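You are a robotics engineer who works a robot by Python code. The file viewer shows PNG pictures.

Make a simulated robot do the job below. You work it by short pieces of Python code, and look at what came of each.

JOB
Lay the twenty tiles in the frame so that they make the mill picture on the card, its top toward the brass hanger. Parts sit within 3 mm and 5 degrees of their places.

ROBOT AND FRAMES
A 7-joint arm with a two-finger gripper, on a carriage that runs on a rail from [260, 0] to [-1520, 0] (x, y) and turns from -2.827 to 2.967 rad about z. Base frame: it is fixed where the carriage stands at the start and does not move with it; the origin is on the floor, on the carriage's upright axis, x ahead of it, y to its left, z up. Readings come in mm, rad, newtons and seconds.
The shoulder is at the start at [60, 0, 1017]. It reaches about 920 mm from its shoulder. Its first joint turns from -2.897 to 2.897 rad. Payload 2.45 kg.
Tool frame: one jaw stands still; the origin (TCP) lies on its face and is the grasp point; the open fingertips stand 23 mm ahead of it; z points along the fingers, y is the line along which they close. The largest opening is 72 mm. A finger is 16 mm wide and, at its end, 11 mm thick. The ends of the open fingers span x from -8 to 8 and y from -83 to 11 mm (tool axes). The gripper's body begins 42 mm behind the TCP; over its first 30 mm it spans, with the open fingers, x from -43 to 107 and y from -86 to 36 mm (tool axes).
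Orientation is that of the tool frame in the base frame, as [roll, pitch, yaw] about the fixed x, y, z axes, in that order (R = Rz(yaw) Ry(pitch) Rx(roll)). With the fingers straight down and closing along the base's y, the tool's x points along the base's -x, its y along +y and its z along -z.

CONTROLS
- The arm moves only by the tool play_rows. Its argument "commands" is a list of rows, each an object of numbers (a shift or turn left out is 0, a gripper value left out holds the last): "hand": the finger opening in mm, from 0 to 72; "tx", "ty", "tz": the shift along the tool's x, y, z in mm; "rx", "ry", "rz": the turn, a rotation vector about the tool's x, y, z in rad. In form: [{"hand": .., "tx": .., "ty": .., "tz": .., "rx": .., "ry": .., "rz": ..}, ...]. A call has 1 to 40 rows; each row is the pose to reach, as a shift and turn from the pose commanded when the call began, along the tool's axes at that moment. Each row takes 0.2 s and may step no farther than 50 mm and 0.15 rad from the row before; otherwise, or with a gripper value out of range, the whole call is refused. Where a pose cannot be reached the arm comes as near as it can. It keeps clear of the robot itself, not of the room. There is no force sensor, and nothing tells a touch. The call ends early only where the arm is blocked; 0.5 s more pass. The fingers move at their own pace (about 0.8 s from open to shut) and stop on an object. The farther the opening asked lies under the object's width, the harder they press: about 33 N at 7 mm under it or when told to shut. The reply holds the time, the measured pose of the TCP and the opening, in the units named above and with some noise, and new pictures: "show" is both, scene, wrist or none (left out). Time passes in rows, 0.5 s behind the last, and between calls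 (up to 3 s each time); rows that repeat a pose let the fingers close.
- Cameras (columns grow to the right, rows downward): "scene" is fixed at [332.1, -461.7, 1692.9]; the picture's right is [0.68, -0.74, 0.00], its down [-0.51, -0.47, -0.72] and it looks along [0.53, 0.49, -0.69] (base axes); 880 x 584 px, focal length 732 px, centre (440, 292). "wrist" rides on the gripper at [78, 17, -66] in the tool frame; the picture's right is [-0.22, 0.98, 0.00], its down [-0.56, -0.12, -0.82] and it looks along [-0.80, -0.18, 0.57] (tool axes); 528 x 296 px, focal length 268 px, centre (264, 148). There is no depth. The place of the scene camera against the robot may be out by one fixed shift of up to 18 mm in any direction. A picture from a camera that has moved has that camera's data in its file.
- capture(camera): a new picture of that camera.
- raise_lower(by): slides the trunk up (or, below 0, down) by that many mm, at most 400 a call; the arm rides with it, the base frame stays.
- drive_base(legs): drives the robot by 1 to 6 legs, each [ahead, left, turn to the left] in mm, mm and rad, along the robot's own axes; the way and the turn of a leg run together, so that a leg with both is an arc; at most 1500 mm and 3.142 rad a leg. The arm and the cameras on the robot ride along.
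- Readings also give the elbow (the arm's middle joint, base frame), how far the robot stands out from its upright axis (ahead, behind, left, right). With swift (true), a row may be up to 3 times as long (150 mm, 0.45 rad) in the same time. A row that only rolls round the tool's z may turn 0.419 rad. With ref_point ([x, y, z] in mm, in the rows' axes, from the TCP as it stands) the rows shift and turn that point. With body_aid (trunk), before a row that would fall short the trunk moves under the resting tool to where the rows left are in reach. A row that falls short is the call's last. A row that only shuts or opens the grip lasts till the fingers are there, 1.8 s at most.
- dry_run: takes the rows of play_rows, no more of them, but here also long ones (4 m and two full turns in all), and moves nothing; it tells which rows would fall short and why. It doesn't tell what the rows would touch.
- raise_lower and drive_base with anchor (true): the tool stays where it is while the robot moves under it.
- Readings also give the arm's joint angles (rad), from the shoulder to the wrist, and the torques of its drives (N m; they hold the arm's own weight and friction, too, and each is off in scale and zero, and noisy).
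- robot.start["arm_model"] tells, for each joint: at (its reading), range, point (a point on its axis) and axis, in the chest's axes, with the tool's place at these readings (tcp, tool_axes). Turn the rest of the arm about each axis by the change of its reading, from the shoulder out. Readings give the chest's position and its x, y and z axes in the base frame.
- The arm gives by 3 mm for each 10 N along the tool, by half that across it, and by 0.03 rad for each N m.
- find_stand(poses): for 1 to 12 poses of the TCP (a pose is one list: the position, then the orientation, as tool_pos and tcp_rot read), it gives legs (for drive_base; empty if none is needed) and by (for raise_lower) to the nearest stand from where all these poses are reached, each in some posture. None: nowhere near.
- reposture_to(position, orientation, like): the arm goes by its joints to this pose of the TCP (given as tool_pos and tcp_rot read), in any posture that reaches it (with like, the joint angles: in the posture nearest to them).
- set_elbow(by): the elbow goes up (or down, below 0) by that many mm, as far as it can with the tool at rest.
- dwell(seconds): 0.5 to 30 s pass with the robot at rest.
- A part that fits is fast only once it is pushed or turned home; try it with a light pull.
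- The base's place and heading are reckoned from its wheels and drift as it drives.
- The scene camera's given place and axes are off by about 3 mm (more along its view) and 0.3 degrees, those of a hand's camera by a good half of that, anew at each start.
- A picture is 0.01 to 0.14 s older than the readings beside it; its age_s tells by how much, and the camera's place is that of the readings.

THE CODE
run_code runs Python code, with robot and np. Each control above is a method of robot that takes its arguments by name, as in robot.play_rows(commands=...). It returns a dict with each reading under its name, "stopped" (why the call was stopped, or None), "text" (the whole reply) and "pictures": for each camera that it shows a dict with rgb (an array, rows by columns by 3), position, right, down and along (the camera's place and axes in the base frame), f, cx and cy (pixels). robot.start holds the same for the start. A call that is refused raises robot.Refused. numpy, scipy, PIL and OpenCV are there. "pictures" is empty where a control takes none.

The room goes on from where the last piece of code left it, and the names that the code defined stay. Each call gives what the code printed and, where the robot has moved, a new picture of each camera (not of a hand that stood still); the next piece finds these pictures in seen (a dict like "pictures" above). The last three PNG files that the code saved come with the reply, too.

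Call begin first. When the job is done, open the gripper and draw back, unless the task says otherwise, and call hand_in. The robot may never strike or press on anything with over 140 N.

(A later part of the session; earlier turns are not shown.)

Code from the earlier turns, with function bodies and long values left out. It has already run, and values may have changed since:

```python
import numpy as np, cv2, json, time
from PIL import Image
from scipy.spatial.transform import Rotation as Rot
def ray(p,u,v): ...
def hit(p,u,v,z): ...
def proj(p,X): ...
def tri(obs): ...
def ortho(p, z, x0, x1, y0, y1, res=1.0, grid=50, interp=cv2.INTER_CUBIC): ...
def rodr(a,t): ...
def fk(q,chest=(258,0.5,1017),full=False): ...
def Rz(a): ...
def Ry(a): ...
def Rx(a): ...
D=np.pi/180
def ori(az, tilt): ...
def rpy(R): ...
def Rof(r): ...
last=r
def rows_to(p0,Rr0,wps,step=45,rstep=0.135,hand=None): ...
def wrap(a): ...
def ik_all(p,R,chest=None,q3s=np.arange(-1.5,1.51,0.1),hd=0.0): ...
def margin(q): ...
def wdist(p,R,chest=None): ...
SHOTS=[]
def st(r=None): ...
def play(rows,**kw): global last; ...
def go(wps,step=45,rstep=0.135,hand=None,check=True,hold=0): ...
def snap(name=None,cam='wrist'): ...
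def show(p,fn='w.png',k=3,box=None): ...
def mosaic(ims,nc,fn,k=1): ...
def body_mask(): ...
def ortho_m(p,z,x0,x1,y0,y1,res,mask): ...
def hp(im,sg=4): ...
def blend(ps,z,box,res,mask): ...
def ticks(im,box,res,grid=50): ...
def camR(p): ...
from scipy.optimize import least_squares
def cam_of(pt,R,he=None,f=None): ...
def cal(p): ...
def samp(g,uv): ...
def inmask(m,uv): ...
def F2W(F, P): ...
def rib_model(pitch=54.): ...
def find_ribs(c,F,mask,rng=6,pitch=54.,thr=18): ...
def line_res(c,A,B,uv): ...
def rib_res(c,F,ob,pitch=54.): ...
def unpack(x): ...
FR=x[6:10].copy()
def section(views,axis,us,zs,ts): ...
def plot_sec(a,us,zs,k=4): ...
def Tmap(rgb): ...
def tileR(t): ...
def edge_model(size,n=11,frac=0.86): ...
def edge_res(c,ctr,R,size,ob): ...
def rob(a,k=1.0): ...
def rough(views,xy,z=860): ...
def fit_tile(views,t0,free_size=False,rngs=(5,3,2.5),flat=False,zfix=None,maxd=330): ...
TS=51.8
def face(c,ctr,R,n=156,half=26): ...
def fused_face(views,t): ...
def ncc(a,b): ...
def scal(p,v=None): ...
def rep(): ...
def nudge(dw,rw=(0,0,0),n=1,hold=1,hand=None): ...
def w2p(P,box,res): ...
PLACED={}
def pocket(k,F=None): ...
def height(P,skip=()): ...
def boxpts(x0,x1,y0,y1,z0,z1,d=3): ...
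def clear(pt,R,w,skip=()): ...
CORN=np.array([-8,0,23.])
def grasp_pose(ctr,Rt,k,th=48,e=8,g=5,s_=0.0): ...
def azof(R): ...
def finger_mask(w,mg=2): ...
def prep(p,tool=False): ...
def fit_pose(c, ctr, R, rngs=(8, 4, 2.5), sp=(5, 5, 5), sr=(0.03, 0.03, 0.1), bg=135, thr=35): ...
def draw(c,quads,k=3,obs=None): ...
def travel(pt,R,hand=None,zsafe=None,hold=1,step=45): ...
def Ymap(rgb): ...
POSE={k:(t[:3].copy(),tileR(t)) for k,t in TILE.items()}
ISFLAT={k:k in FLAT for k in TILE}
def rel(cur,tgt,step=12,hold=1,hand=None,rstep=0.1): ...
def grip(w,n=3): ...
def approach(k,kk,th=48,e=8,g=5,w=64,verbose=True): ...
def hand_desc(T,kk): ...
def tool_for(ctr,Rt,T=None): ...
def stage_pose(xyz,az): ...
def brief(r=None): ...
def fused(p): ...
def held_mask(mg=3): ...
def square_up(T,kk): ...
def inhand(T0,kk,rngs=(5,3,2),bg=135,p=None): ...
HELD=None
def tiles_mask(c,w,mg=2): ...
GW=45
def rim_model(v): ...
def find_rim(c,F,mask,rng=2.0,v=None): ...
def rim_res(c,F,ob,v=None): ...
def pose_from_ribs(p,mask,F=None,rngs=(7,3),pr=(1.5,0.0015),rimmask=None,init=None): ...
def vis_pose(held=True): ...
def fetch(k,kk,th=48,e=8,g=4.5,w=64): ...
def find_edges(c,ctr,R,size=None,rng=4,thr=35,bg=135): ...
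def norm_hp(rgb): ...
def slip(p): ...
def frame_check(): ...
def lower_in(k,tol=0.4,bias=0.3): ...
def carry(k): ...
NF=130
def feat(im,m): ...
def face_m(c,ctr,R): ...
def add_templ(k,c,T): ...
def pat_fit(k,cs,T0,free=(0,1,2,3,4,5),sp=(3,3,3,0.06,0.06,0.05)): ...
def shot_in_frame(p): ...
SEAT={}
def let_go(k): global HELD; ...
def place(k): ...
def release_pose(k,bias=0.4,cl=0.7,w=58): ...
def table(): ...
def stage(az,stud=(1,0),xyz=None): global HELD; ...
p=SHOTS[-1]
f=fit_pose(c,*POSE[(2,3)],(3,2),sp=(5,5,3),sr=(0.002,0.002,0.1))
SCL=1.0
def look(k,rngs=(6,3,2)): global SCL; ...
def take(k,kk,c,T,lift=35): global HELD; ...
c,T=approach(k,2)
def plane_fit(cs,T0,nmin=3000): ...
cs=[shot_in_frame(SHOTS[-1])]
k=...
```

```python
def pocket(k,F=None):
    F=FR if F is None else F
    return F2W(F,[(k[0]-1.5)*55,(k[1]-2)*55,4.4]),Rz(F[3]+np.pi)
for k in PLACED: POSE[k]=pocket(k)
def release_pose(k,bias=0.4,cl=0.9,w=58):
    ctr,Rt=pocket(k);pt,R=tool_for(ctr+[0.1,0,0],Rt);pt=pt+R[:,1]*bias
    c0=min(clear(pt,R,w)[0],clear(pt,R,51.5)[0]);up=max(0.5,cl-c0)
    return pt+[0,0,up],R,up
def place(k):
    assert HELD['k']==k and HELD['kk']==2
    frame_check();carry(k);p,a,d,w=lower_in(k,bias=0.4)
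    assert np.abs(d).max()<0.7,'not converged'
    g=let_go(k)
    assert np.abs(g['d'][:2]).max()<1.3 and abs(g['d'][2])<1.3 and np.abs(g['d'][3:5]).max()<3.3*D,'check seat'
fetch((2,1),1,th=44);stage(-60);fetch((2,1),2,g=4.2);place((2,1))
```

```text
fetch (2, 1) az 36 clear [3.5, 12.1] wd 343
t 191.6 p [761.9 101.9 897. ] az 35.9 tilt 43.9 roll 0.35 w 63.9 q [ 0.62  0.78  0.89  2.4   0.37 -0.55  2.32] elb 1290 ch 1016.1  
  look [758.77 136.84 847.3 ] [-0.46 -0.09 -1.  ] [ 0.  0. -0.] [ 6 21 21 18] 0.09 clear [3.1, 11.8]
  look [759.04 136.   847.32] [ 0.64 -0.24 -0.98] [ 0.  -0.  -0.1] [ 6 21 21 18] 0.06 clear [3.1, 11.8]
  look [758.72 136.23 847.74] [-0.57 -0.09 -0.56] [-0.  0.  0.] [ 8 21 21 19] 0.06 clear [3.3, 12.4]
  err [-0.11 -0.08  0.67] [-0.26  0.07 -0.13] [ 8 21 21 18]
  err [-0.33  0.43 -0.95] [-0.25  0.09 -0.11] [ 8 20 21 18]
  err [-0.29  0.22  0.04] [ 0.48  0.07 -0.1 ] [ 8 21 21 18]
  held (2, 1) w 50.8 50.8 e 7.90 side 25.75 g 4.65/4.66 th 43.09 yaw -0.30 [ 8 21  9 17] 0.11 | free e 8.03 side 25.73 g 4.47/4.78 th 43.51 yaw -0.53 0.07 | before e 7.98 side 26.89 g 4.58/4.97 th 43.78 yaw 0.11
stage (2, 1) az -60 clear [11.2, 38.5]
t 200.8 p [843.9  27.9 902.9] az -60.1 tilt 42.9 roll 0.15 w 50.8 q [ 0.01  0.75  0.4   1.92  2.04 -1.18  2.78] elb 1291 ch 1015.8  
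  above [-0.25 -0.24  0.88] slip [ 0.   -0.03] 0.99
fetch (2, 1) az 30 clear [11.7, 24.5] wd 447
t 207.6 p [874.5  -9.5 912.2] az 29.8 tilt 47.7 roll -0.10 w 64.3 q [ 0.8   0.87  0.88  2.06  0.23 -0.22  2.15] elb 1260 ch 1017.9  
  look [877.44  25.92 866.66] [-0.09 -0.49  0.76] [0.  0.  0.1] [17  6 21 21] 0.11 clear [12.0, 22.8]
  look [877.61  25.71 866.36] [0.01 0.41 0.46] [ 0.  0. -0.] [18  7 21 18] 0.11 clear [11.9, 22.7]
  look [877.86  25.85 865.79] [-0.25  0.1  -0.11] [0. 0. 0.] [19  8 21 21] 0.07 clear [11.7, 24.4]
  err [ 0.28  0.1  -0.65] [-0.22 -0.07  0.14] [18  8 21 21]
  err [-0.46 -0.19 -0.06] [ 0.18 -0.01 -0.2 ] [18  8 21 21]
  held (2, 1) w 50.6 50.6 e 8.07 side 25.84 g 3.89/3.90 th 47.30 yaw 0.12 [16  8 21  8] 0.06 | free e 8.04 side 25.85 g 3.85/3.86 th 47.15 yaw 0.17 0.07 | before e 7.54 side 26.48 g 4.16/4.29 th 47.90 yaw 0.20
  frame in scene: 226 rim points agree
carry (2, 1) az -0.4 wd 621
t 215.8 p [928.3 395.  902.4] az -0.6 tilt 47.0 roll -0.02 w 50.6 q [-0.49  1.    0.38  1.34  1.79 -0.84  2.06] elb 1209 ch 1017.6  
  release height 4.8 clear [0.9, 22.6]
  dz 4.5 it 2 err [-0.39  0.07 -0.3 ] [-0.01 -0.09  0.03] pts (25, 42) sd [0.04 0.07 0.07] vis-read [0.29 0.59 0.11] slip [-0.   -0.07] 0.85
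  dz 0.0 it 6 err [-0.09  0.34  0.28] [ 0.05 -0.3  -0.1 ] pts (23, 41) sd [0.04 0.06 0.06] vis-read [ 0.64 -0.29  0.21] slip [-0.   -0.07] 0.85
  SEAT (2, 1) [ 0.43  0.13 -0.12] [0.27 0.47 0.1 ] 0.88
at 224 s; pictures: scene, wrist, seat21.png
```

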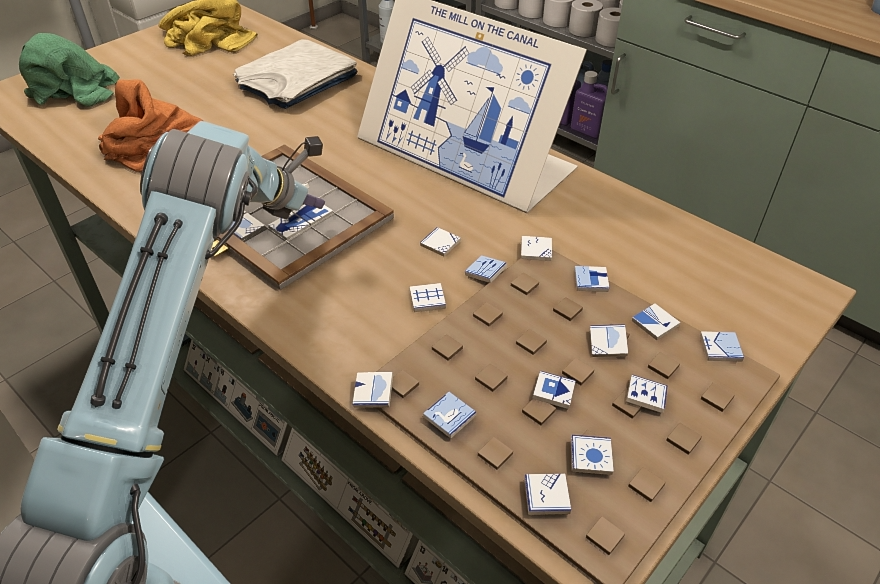

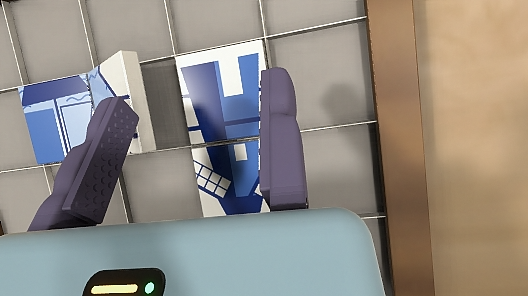

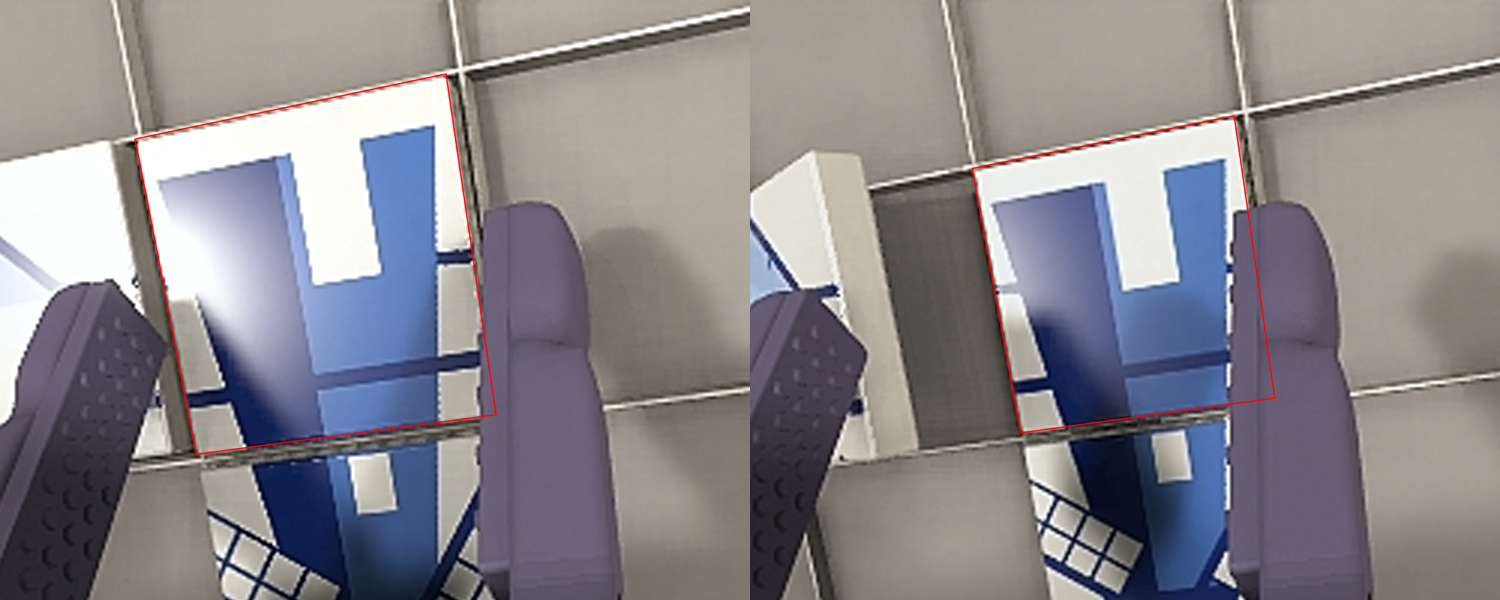

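```python
brief();print([ (p['name'],p['r']['width'],p['r']['tool_pos']) for p in SHOTS[-5:]])
p=snap();show(p,'w.png',5,(0,20,280,240))
show(SHOTS[-3],'w2.png',5,(0,20,280,240));show(SHOTS[-4],'m.png',5,(0,20,280,240))
a=pose_from_ribs(SHOTS[-4],np.minimum(finger_mask(51,1),tiles_mask(cal(SHOTS[-4]),51)));print(a[0]+a[1]@CORN,a[0]+a[1]@(CORN+[0,-52,0]),a[0]+a[1]@(CORN+[0,-63,0]))
```

```text
t 223.5 p [929.2 395.9 911.7] az -0.4 tilt 47.1 roll 0.22 w 64.4 q [-0.48  0.99  0.4   1.33  1.8  -0.86  2.04] elb 1211 ch 1016.3  
[('vis', 50.6, [929.4, 396.3, 884.4]), ('vis', 50.6, [926.8, 395.9, 885.0]), ('vis', 50.6, [928.4, 396.2, 884.6]), ('released', 55.3, [928.6, 392.1, 885.7]), ('after', 64.4, [929.2, 395.9, 911.7])]
[940.58 395.71 863.26] [940.88 447.71 863.2 ] [940.94 458.71 863.19]
at 224 s; pictures: w.png, w2.png, m.png
```

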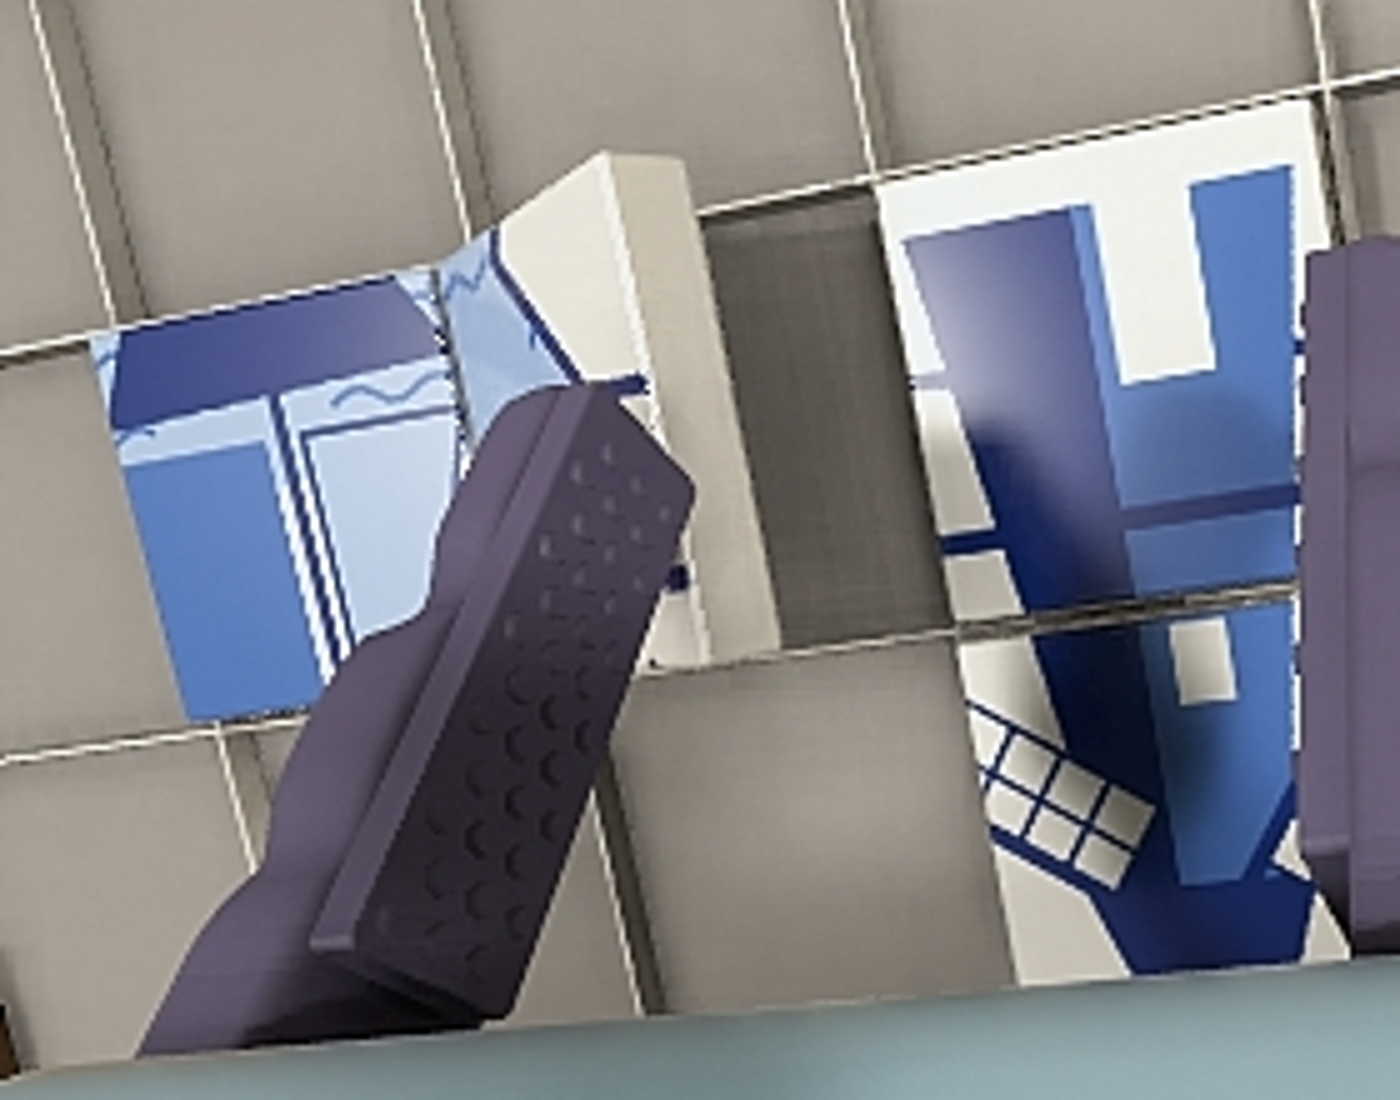

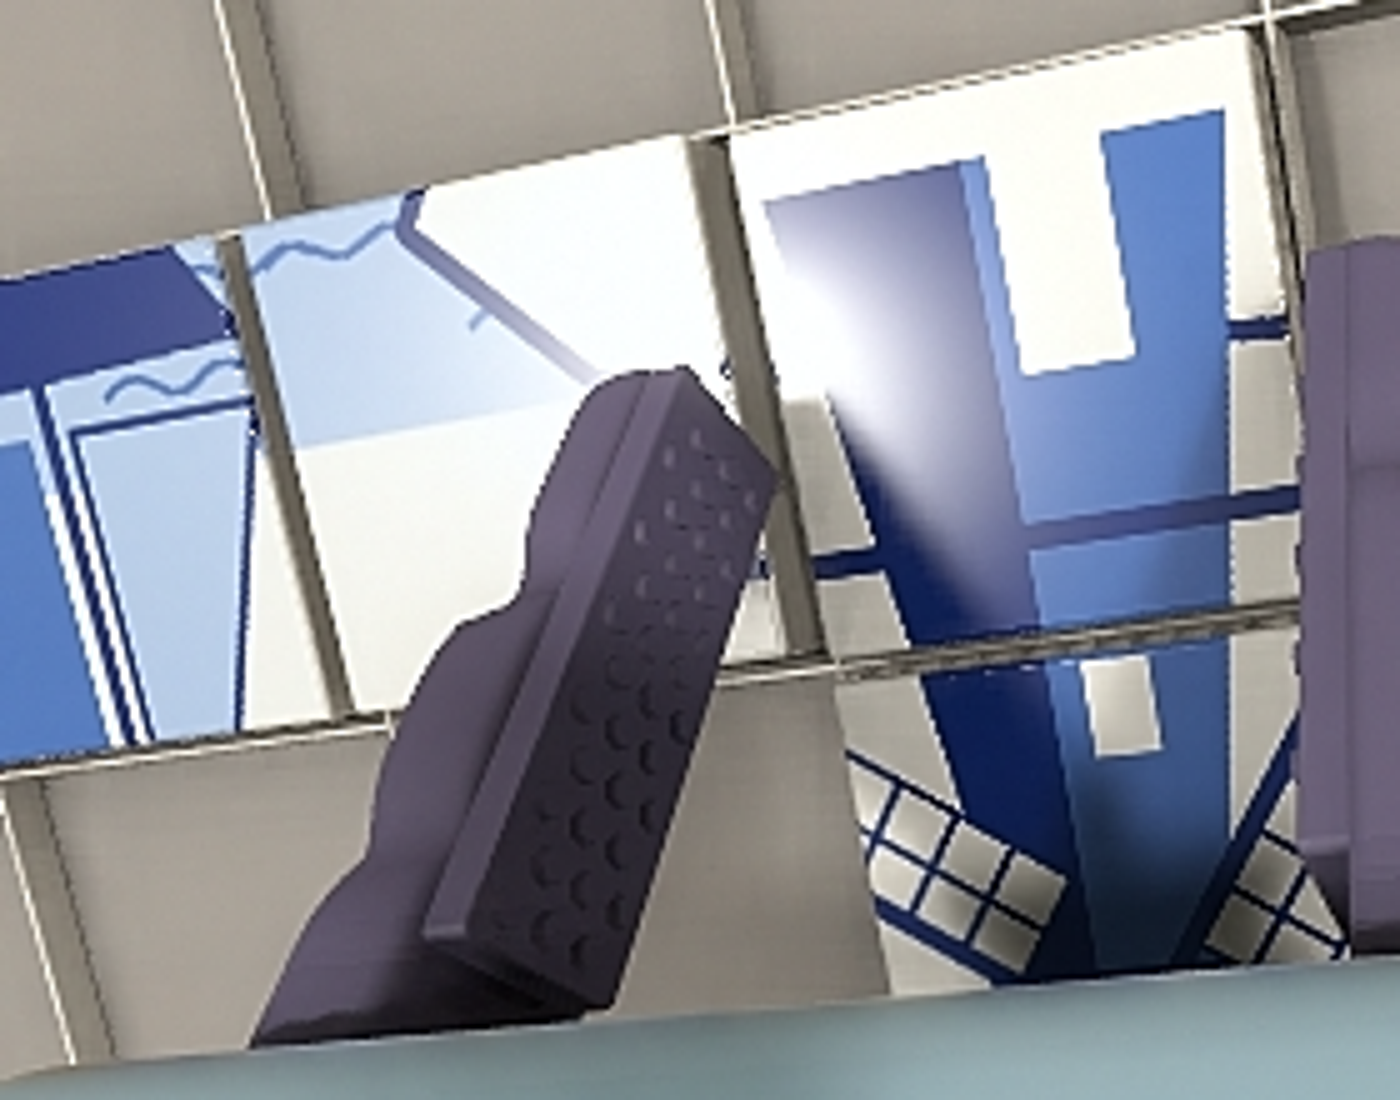

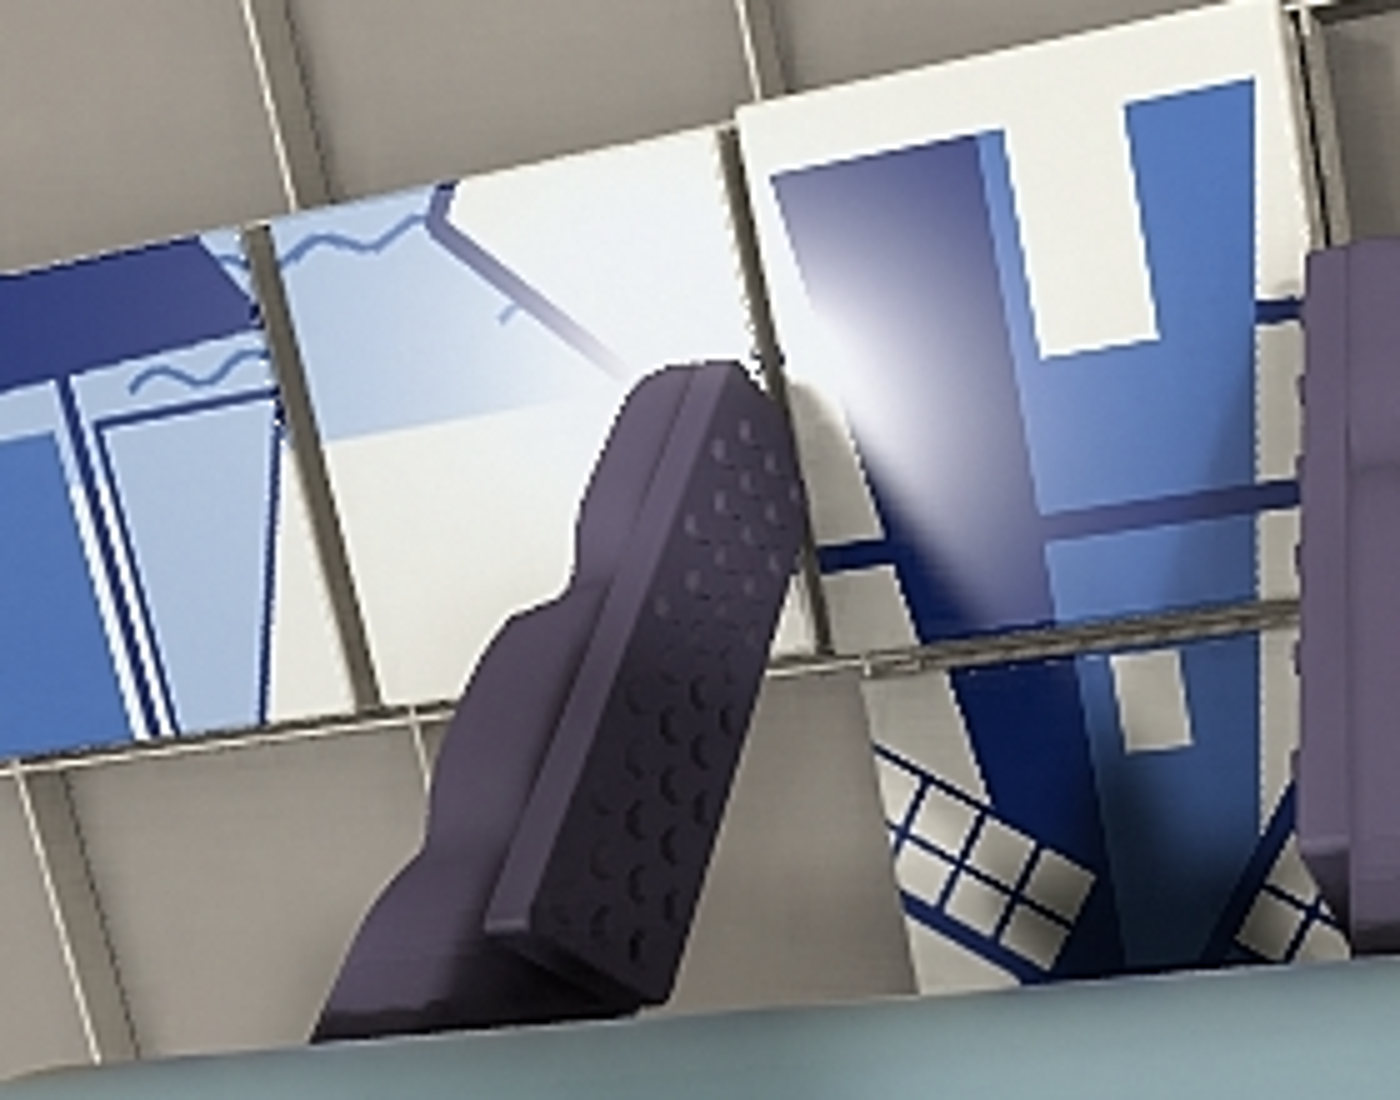

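```python
ims=[]
for dz,w in [(-4,63),(-4,60),(-6,57),(-6,48)]:
    nudge((0,0,dz),n=2,hold=1);grip(w,2);brief();ims.append(snap('fix')['rgb'])
nudge((0,0,25),n=2);grip(66,2);p=snap('fix');ims.append(p['rgb'])
cs=[shot_in_frame(SHOTS[-2]),shot_in_frame(p)]
for k in [(2,2),(2,3),(2,1)]:
    g=pat_fit(k,cs,pocket(k));print(k,g['d'][:3],g['d'][3:]/D,'%.2f'%g['ncc'])
mosaic([i[:230,:400] for i in ims],2,'m.png',2)
```

```text
t 225.7 p [928.7 396.  906.7] az -0.3 tilt 46.9 roll -0.06 w 62.8 q [-0.48  1.    0.39  1.33  1.79 -0.85  2.05] elb 1208 ch 1016.3  
t 226.9 p [928.6 396.9 903.3] az -0.4 tilt 46.9 roll -0.02 w 59.4 q [-0.48  1.    0.39  1.33  1.79 -0.85  2.05] elb 1206 ch 1016.4  
t 228.4 p [928.4 395.  895.9] az -0.4 tilt 46.9 roll -0.02 w 57.1 q [-0.48  1.01  0.38  1.34  1.77 -0.84  2.07] elb 1202 ch 1016.4  
t 230.0 p [929.2 396.4 889.5] az -0.4 tilt 46.9 roll -0.02 w 47.7 q [-0.49  1.02  0.38  1.34  1.76 -0.84  2.08] elb 1197 ch 1016.4  
(2, 2) [-0.47 -1.32 -0.36] [ 0.87  0.16 -0.05] 0.71
(2, 3) [ 0.13 -0.24  0.97] [ 0.9  -0.08 -0.21] 0.90
(2, 1) [ 0.45  0.13 -0.41] [0.19 0.63 0.07] 0.88
at 232 s; pictures: scene, wrist, m.png
```

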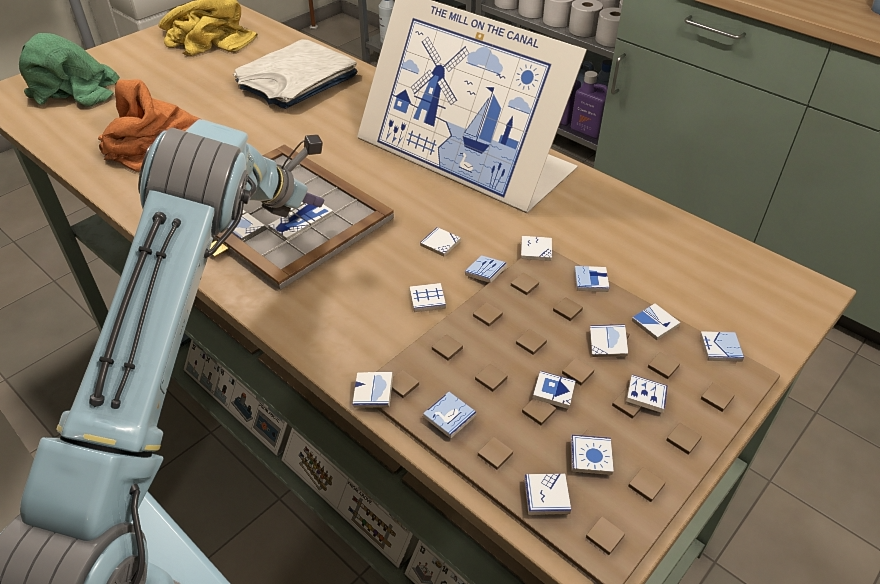

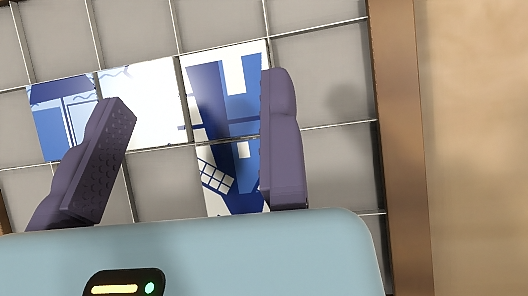

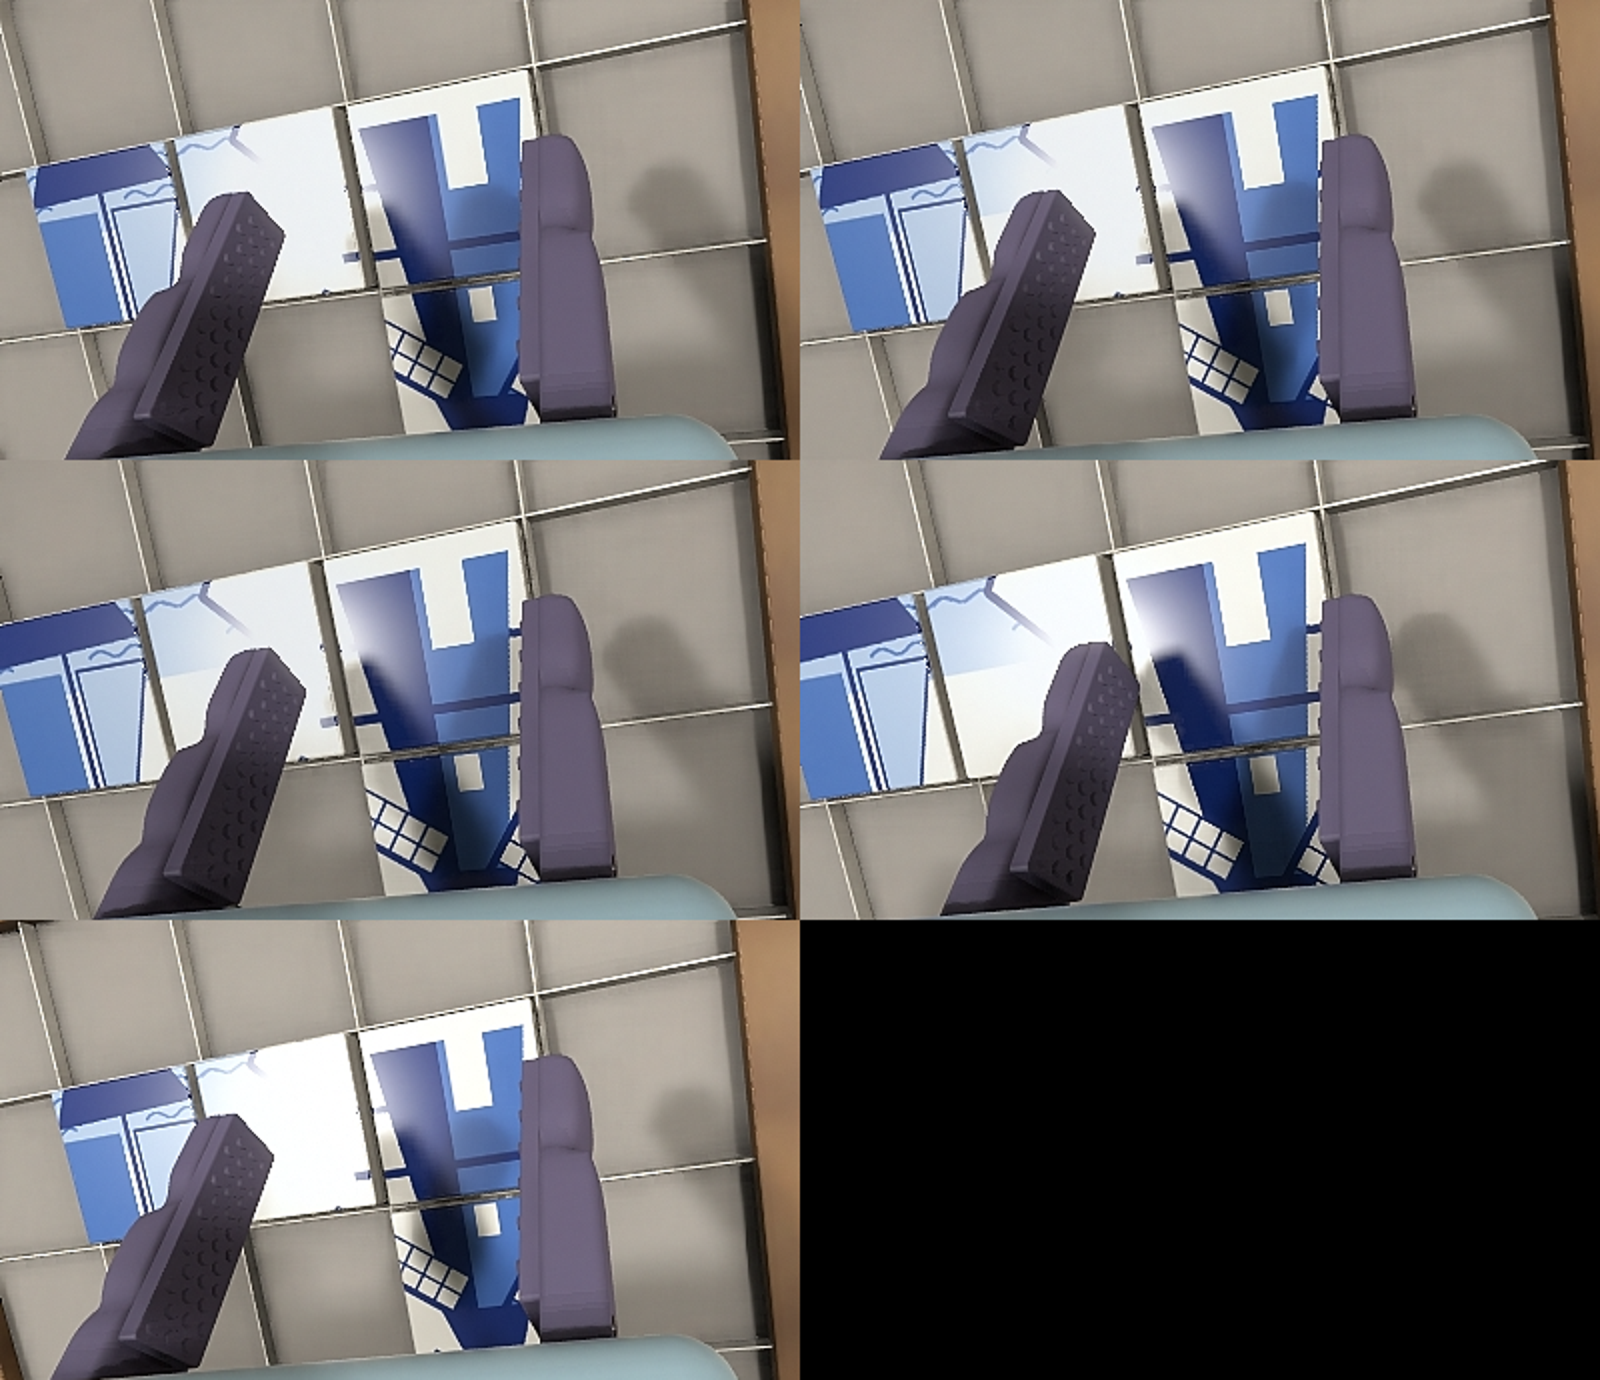

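```python
def release_pose(k,bias=0.4,cl=1.8,w=57):
    ctr,Rt=pocket(k);pt,R=tool_for(ctr+[0.1,0,0],Rt);pt=pt+R[:,1]*bias
    left=(k[0],k[1]+1) in PLACED or k[1]==4
    c0=min(clear(pt,R,w)[0],clear(pt,R,51.5)[0]);up=max(0.5,(cl if left else 1.1)-c0)
    return pt+[0,0,up],R,up
def let_go(k):
    global HELD
    grip(56.5);p1=snap('released');print('  opened to',last['width'])
    POSE[k]=pocket(k);HELD=None;PLACED[k]=True
    if last['width']<55.5: print('  OPENING STALLED');grip(52.5)
    nudge((0,0,4),n=1,hold=0);nudge((0,0,21),n=2);grip(66,2)
    p=snap('after');cs=[shot_in_frame(p1),shot_in_frame(p)]
    g=pat_fit(k,cs,pocket(k));SEAT[k]=g;print('  SEAT',k,g['d'][:3],g['d'][3:]/D,'%.2f'%g['ncc'])
    Image.fromarray(np.hstack([draw(c,[(*pocket(k),TS,(255,0,0))],3)[:600,200:1050] for c in cs])).save('seat%d%d.png'%k)
    return g
def fetch(k,kk,th=48,e=8,g=4.4,w=64):
    pt,R=grasp_pose(*POSE[k],kk,th,e,g,3);cl=clear(pt,R,w,skip=(k,));print('fetch',k,'az %.0f'%azof(R),'clear',cl,'wd %.0f'%wdist(pt,R))
    assert min(cl)>0.9
    travel(pt+POSE[k][1][:,2]*30,R,hand=w);brief()
    c,T=approach(k,kk,th,e,g,w);return take(k,kk,c,T)
k=(1,2);fetch(k,3,th=52,e=11);stage(30);fetch(k,2);place(k)
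```

```text
fetch (1, 2) az 37 clear [3.5, 11.0] wd 718
t 235.2 p [1148.1   30.4  905.1] az 37.1 tilt 52.0 roll 0.37 w 64.3 q [ 0.36  1.54  1.47  0.64  2.33 -0.83 -0.37] elb 1024 ch 1015.9  
  look [1150.06   67.51  857.38] [ 0.08 -0.3  -0.52] [ 0.   0.  -0.1] [21 17  6 20] 0.15 clear [3.3, 10.8]
  look [1150.11   67.59  857.49] [ 0.13 -0.14 -0.41] [0.  0.  0.2] [21 18  8 20] 0.13 clear [3.3, 10.8]
  look [1149.66   67.64  857.61] [ 0.4   0.27 -0.29] [ 0.   0.  -0.1] [21 19  9 21] 0.16 clear [3.4, 10.9]
  err [-0.16  0.54  0.51] [ 0.17  0.35 -0.39] [21 19  9 21]
  err [-0.22  0.43 -0.28] [-0.15 -0.06 -0.19] [21 19  9 20]
  held (1, 2) w 51.1 51.1 e 11.27 side 25.78 g 3.71/3.58 th 51.67 yaw -0.13 [10 17  9 21] 0.25 | free e 11.06 side 25.70 g 4.90/3.89 th 52.39 yaw 0.03 0.16 | before e 11.06 side 26.77 g 4.11/3.97 th 52.04 yaw 0.19
stage (1, 2) az 30 clear [12.2, 14.1]
t 242.9 p [869.3 -11.5 902.1] az 30.3 tilt 51.2 roll -0.24 w 51.1 q [ 0.48  0.73  0.38  2.09  2.15  0.54 -0.02] elb 1298 ch 1018.4  
  above [0.95 0.64 1.51] slip [ 0.   -0.14] 0.98
fetch (1, 2) az -61 clear [11.5, 32.3] wd 483
t 249.6 p [842.   30.2 915.3] az -61.2 tilt 47.8 roll -0.02 w 64.4 q [-0.92  0.92 -0.89  1.93  2.83 -0.44  1.91] elb 1243 ch 1018.3  
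  look [877.33  26.21 866.55] [-0.09  0.18  0.65] [ 0. -0.  0.] [16  5 21 21] 0.09 clear [11.8, 32.6]
  look [877.01  25.96 866.41] [-0.02  0.52  0.51] [ 0.  0. -0.] [18  7 21 21] 0.09 clear [11.7, 32.5]
  look [877.07  25.57 866.19] [-0.33  0.24  0.29] [ 0.   0.  -0.1] [19  7 21 21] 0.11 clear [11.6, 32.4]
  err [-0.18  0.44  0.53] [-0.24 -0.08  0.09] [18  7 21 21]
  err [ 0.67  0.42 -0.35] [0.18 0.22 0.16] [18  7 21 21]
  held (1, 2) w 50.5 50.5 e 8.23 side 25.88 g 3.63/3.61 th 47.68 yaw -0.17 [18  7 21  8] 0.12 | free e 8.28 side 25.87 g 3.60/3.58 th 47.71 yaw -0.27 0.10 | before e 7.86 side 27.18 g 3.99/3.90 th 48.27 yaw -0.16
  frame in scene: 135 rim points agree
carry (1, 2) az -0.7 wd 619
t 257.7 p [872.4 453.  901.3] az -0.6 tilt 48.0 roll 0.14 w 50.5 q [-1.01  0.99 -0.33  1.36  2.31 -0.5   1.85] elb 1210 ch 1017.4  
  release height 4.7 clear [1.1, 24.0]
  dz 4.5 it 1 err [-0.55  0.01  0.29] [-0.18 -0.14 -0.11] pts (36, 25) sd [0.05 0.07 0.08] vis-read [-0.51 -0.65 -0.05] slip [0.03 0.04] 0.74
  dz 0.0 it 3 err [ 0.34 -0.08 -0.22] [-0.04  0.14  0.21] pts (35, 22) sd [0.04 0.07 0.07] vis-read [-0.25 -0.73 -0.19] slip [0.03 0.04] 0.74
  opened to 56.9
  SEAT (1, 2) [ 0.23 -0.6  -0.48] [ 0.67 -0.58 -0.01] 0.82
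at 264 s; pictures: scene, wrist, seat12.png
```

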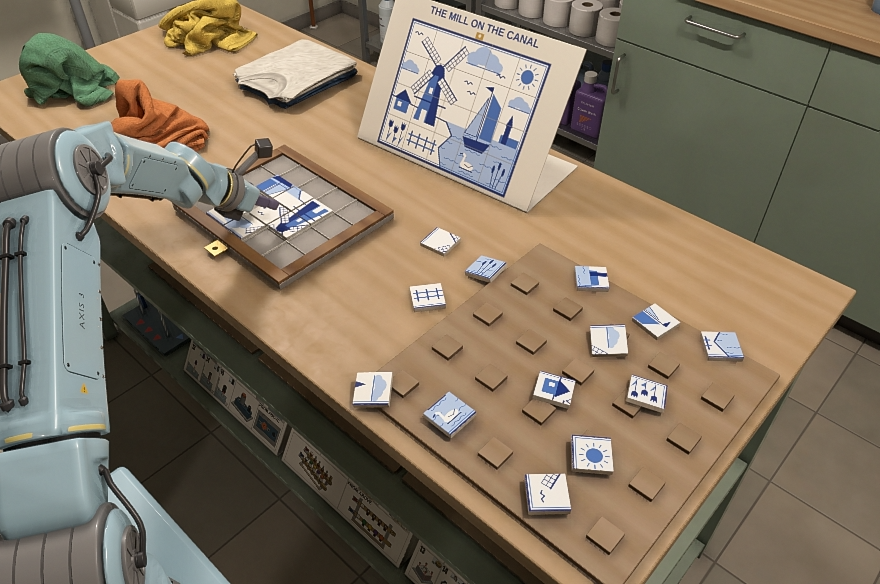

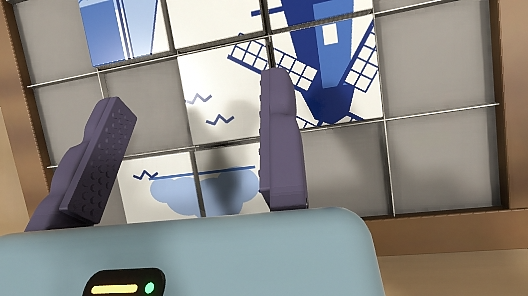

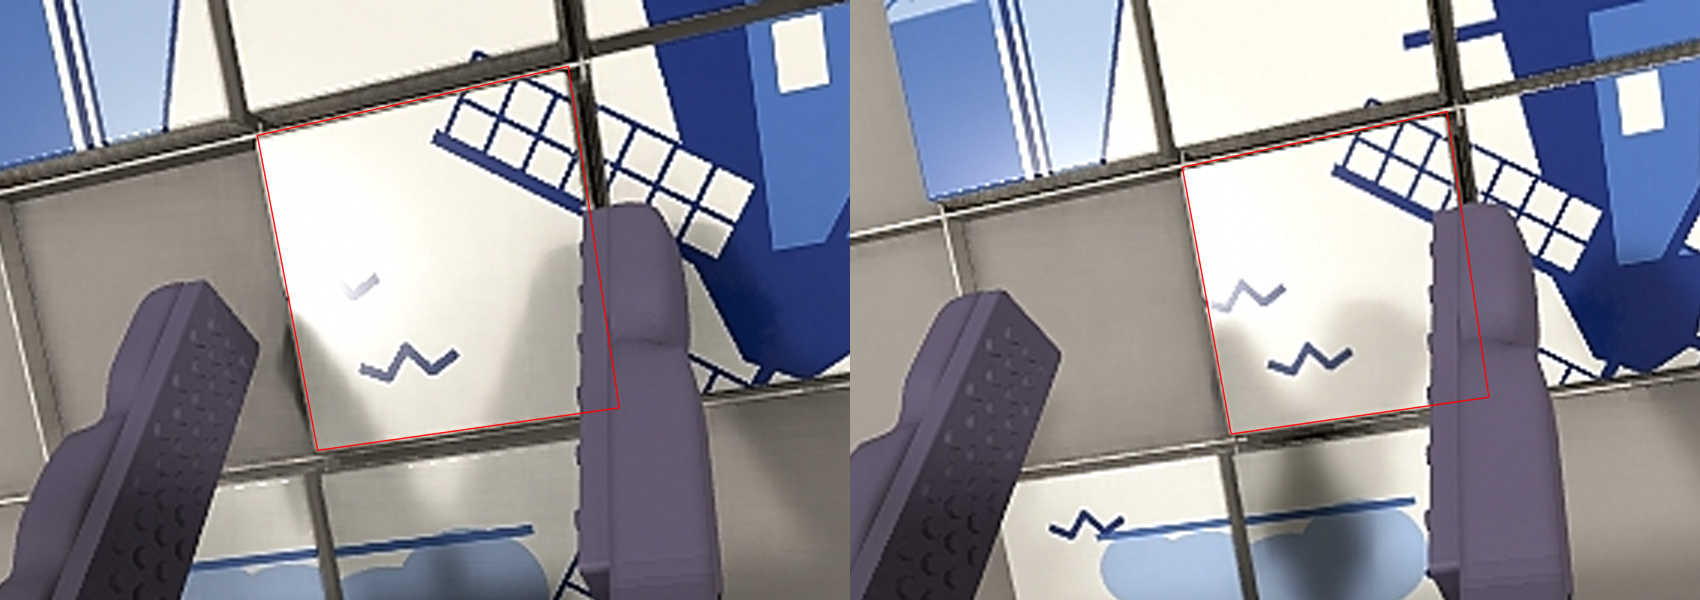

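```python
_travel=travel
def travel(pt,R,hand=None,zsafe=None,hold=1,step=45):
    global last
    r=_travel(pt,R,hand,zsafe,hold,step)
    if last['elbow'][2]<1040:
        print('  elbow low',last['elbow']);last=robot.set_elbow(by=60);print('  ->',last['elbow'])
    return last
def approach(k,kk,th=48,e=8,g=5,w=64,verbose=False):
    for dz,s_ in [(12,3),(0,2.5),(0,0.5)]:
        c,f,T=look(k);pt,R=grasp_pose(*T,kk,th,e,g,s_)
        cl=clear(pt,R,w,skip=(k,))
        if verbose or dz: print('  look',f['c'],f['d'][:3],(f['d'][3:]/D).round(1),f['n'],'%.2f'%f['e'],'clear',cl)
        assert min(cl)>0.7,cl
        rel((c['pt'],c['R']),(pt+T[1][:,2]*dz,R),step=8 if dz==0 else 15)
    for it in range(4):
        c,f,T=look(k,(3,2));pt,R=grasp_pose(*T,kk,th,e,g,0.5);d=pt-c['pt']
        if abs(d[2])<0.4 and abs(d@R[:,1])<0.9 or it==3: break
        rel((c['pt'],c['R']),(pt,R))
    print('  err',it,d,(Rot.from_matrix(R@c['R'].T).as_rotvec()/D).round(2),f['n'],'%.2f'%f['e'])
    return c,T
k=(3,1);fetch(k,3,th=44);stage(30);fetch(k,2);place(k)
k=(3,2);fetch(k,3,th=53,e=16);stage(30);fetch(k,2);place(k)
```

```text
fetch (3, 1) az -38 clear [3.6, 29.6] wd 529
t 266.4 p [911.  118.  896.7] az -37.6 tilt 43.9 roll -0.23 w 64.6 q [-0.76  0.88 -0.57  1.75  2.38 -0.37  1.99] elb 1252 ch 1016.4  
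  look [941.03 129.68 847.67] [ 0.04  0.24 -0.63] [0. 0. 0.] [21 16  6 21] 0.08 clear [3.3, 29.4]
  err 0 [ 0.35 -0.09  0.08] [-0.07  0.2   0.  ] [21 18  8 21] 0.08
  held (3, 1) w 50.9 50.9 e 8.51 side 25.77 g 4.24/4.24 th 44.33 yaw 0.27 [ 9 18  8 21] 0.11 | free e 8.41 side 25.82 g 4.37/4.14 th 44.15 yaw 0.45 0.08 | before e 8.29 side 26.47 g 4.46/4.30 th 44.11 yaw -0.00
stage (3, 1) az 30 clear [11.7, 29.3]
t 273.2 p [875.1  -5.7 901.1] az 30.0 tilt 44.6 roll -0.11 w 50.9 q [-0.48  0.9  -0.89  2.04  1.65  1.25  0.57] elb 1251 ch 1016.5  
  above [-0.67  0.67  0.03] slip [ 0.04 -0.03] 0.99
fetch (3, 1) az -61 clear [11.5, 32.3] wd 480
t 280.0 p [840.7  30.9 912.3] az -60.6 tilt 48.1 roll 0.10 w 64.2 q [-0.83  0.85 -0.73  1.94  2.51 -0.51  2.21] elb 1264 ch 1016.3  
  look [875.98  27.   866.03] [-0.91  0.05  0.13] [ 0.  -0.  -0.1] [17  5 21 21] 0.10 clear [11.6, 32.4]
  err 0 [-0.02 -0.23 -0.38] [-0.2  -0.36  0.09] [18  8 21 21] 0.11
  held (3, 1) w 50.9 50.9 e 8.33 side 25.87 g 4.59/4.63 th 48.50 yaw 0.01 [18  8 21  8] 0.10 | free e 8.37 side 25.89 g 4.30/4.59 th 48.27 yaw -0.04 0.12 | before e 8.32 side 26.37 g 4.09/4.29 th 47.65 yaw -0.09
  frame in scene: 140 rim points agree
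carry (3, 1) az -0.5 wd 662
t 287.3 p [982.2 398.9 903.3] az -0.2 tilt 48.8 roll 0.21 w 50.9 q [-0.74  1.08 -0.2   1.11  2.35 -0.5   1.59] elb 1176 ch 1016.1  
  release height 1.3 clear [1.1, 16.8]
  dz 6.2 it 1 err [-0.   -0.22  0.38] [-0.18 -0.08 -0.12] pts (16, 73) sd [0.06 0.09 0.08] vis-read [ 0.24 -0.87  0.1 ] slip [0.01 0.06] 0.86
  dz 0.0 it 1 err [-0.01 -0.26  0.25] [-0.17 -0.07 -0.13] pts (16, 65) sd [0.05 0.09 0.07] vis-read [-0.23 -0.98  0.73] slip [-0.    0.05] 0.85
  opened to 56.8
  SEAT (3, 1) [-0.36 -0.7  -0.18] [-0.18  0.01 -0.22] 0.92
fetch (3, 2) az -49 clear [3.5, 9.7] wd 723
t 296.3 p [1117.3 -271.3  905.2] az -48.9 tilt 52.9 roll -0.06 w 64.4 q [ 0.22  1.33 -0.01  0.55  2.45 -0.75  1.39] elb 1080 ch 1016.2  
  look [1157.67 -276.12  857.13] [-1.3  -0.87 -0.77] [ 0.   0.  -0.1] [21 16  6 21] 0.13 clear [3.2, 9.4]
  err 1 [-0.4   0.52 -0.32] [ 0.22  0.23 -0.37] [21 19  8 19] 0.14
  held (3, 2) w 51.1 51.1 e 15.27 side 25.73 g 4.68/4.65 th 52.50 yaw 0.25 [12  7 11 18] 0.22 | free e 14.57 side 25.71 g 5.90/4.75 th 52.21 yaw 0.90 0.12 | before e 15.24 side 26.33 g 4.01/3.98 th 53.32 yaw 0.37
stage (3, 2) az 30 clear [11.2, 10.2]
t 304.8 p [864.  -12.  898.9] az 30.2 tilt 52.4 roll -0.13 w 51.1 q [-0.29  0.81 -0.65  2.12  1.79  1.24  0.31] elb 1275 ch 1015.7  
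  above [ 0.17 -0.32  0.97] slip [ 0.02 -0.05] 0.97
fetch (3, 2) az -61 clear [11.5, 32.3] wd 482
t 311.2 p [839.2  30.  914. ] az -61.0 tilt 48.2 roll 0.25 w 64.3 q [-0.92  0.93 -0.89  1.94  2.81 -0.44  1.92] elb 1242 ch 1015.6  
  look [876.15  25.48 865.07] [ 0.66  1.01 -0.83] [ 0. -0. -0.] [17  5 21 21] 0.09 clear [11.2, 32.0]
  err 2 [-0.21  0.55  0.13] [ 0.06  0.28 -0.35] [18  8 21 21] 0.08
  held (3, 2) w 51.1 51.1 e 7.25 side 25.82 g 4.08/4.05 th 47.68 yaw -0.12 [18  8 21  9] 0.17 | free e 7.25 side 25.83 g 4.19/3.99 th 47.76 yaw -0.12 0.13 | before e 7.35 side 26.33 g 4.50/4.30 th 48.19 yaw 0.35
  frame in scene: 143 rim points agree
carry (3, 2) az -0.7 wd 699
t 320.0 p [987.6 451.8 900.9] az -0.8 tilt 47.4 roll -0.10 w 51.1 q [-0.72  1.2  -0.06  0.81  2.5  -0.74  1.49] elb 1128 ch 1017.0  
  release height 5.2 clear [1.1, 22.3]
  dz 4.5 it 1 err [-0.16 -0.03  0.19] [-0.    0.19  0.01] pts (30, 33) sd [0.05 0.18 0.11] vis-read [ 0.11 -1.3   0.38] slip [0.01 0.02] 0.91
  dz 0.0 it 3 err [ 0.16  0.16 -0.35] [ 0.3  -0.16  0.03] pts (30, 25) sd [0.04 0.16 0.1 ] vis-read [ 0.01 -1.1  -0.12] slip [0.02 0.02] 0.91
  opened to 56.8
  SEAT (3, 2) [-0.02 -0.46 -0.17] [0.21 0.45 0.07] 0.89
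at 326 s; pictures: scene, wrist, seat31.png, seat32.png
```

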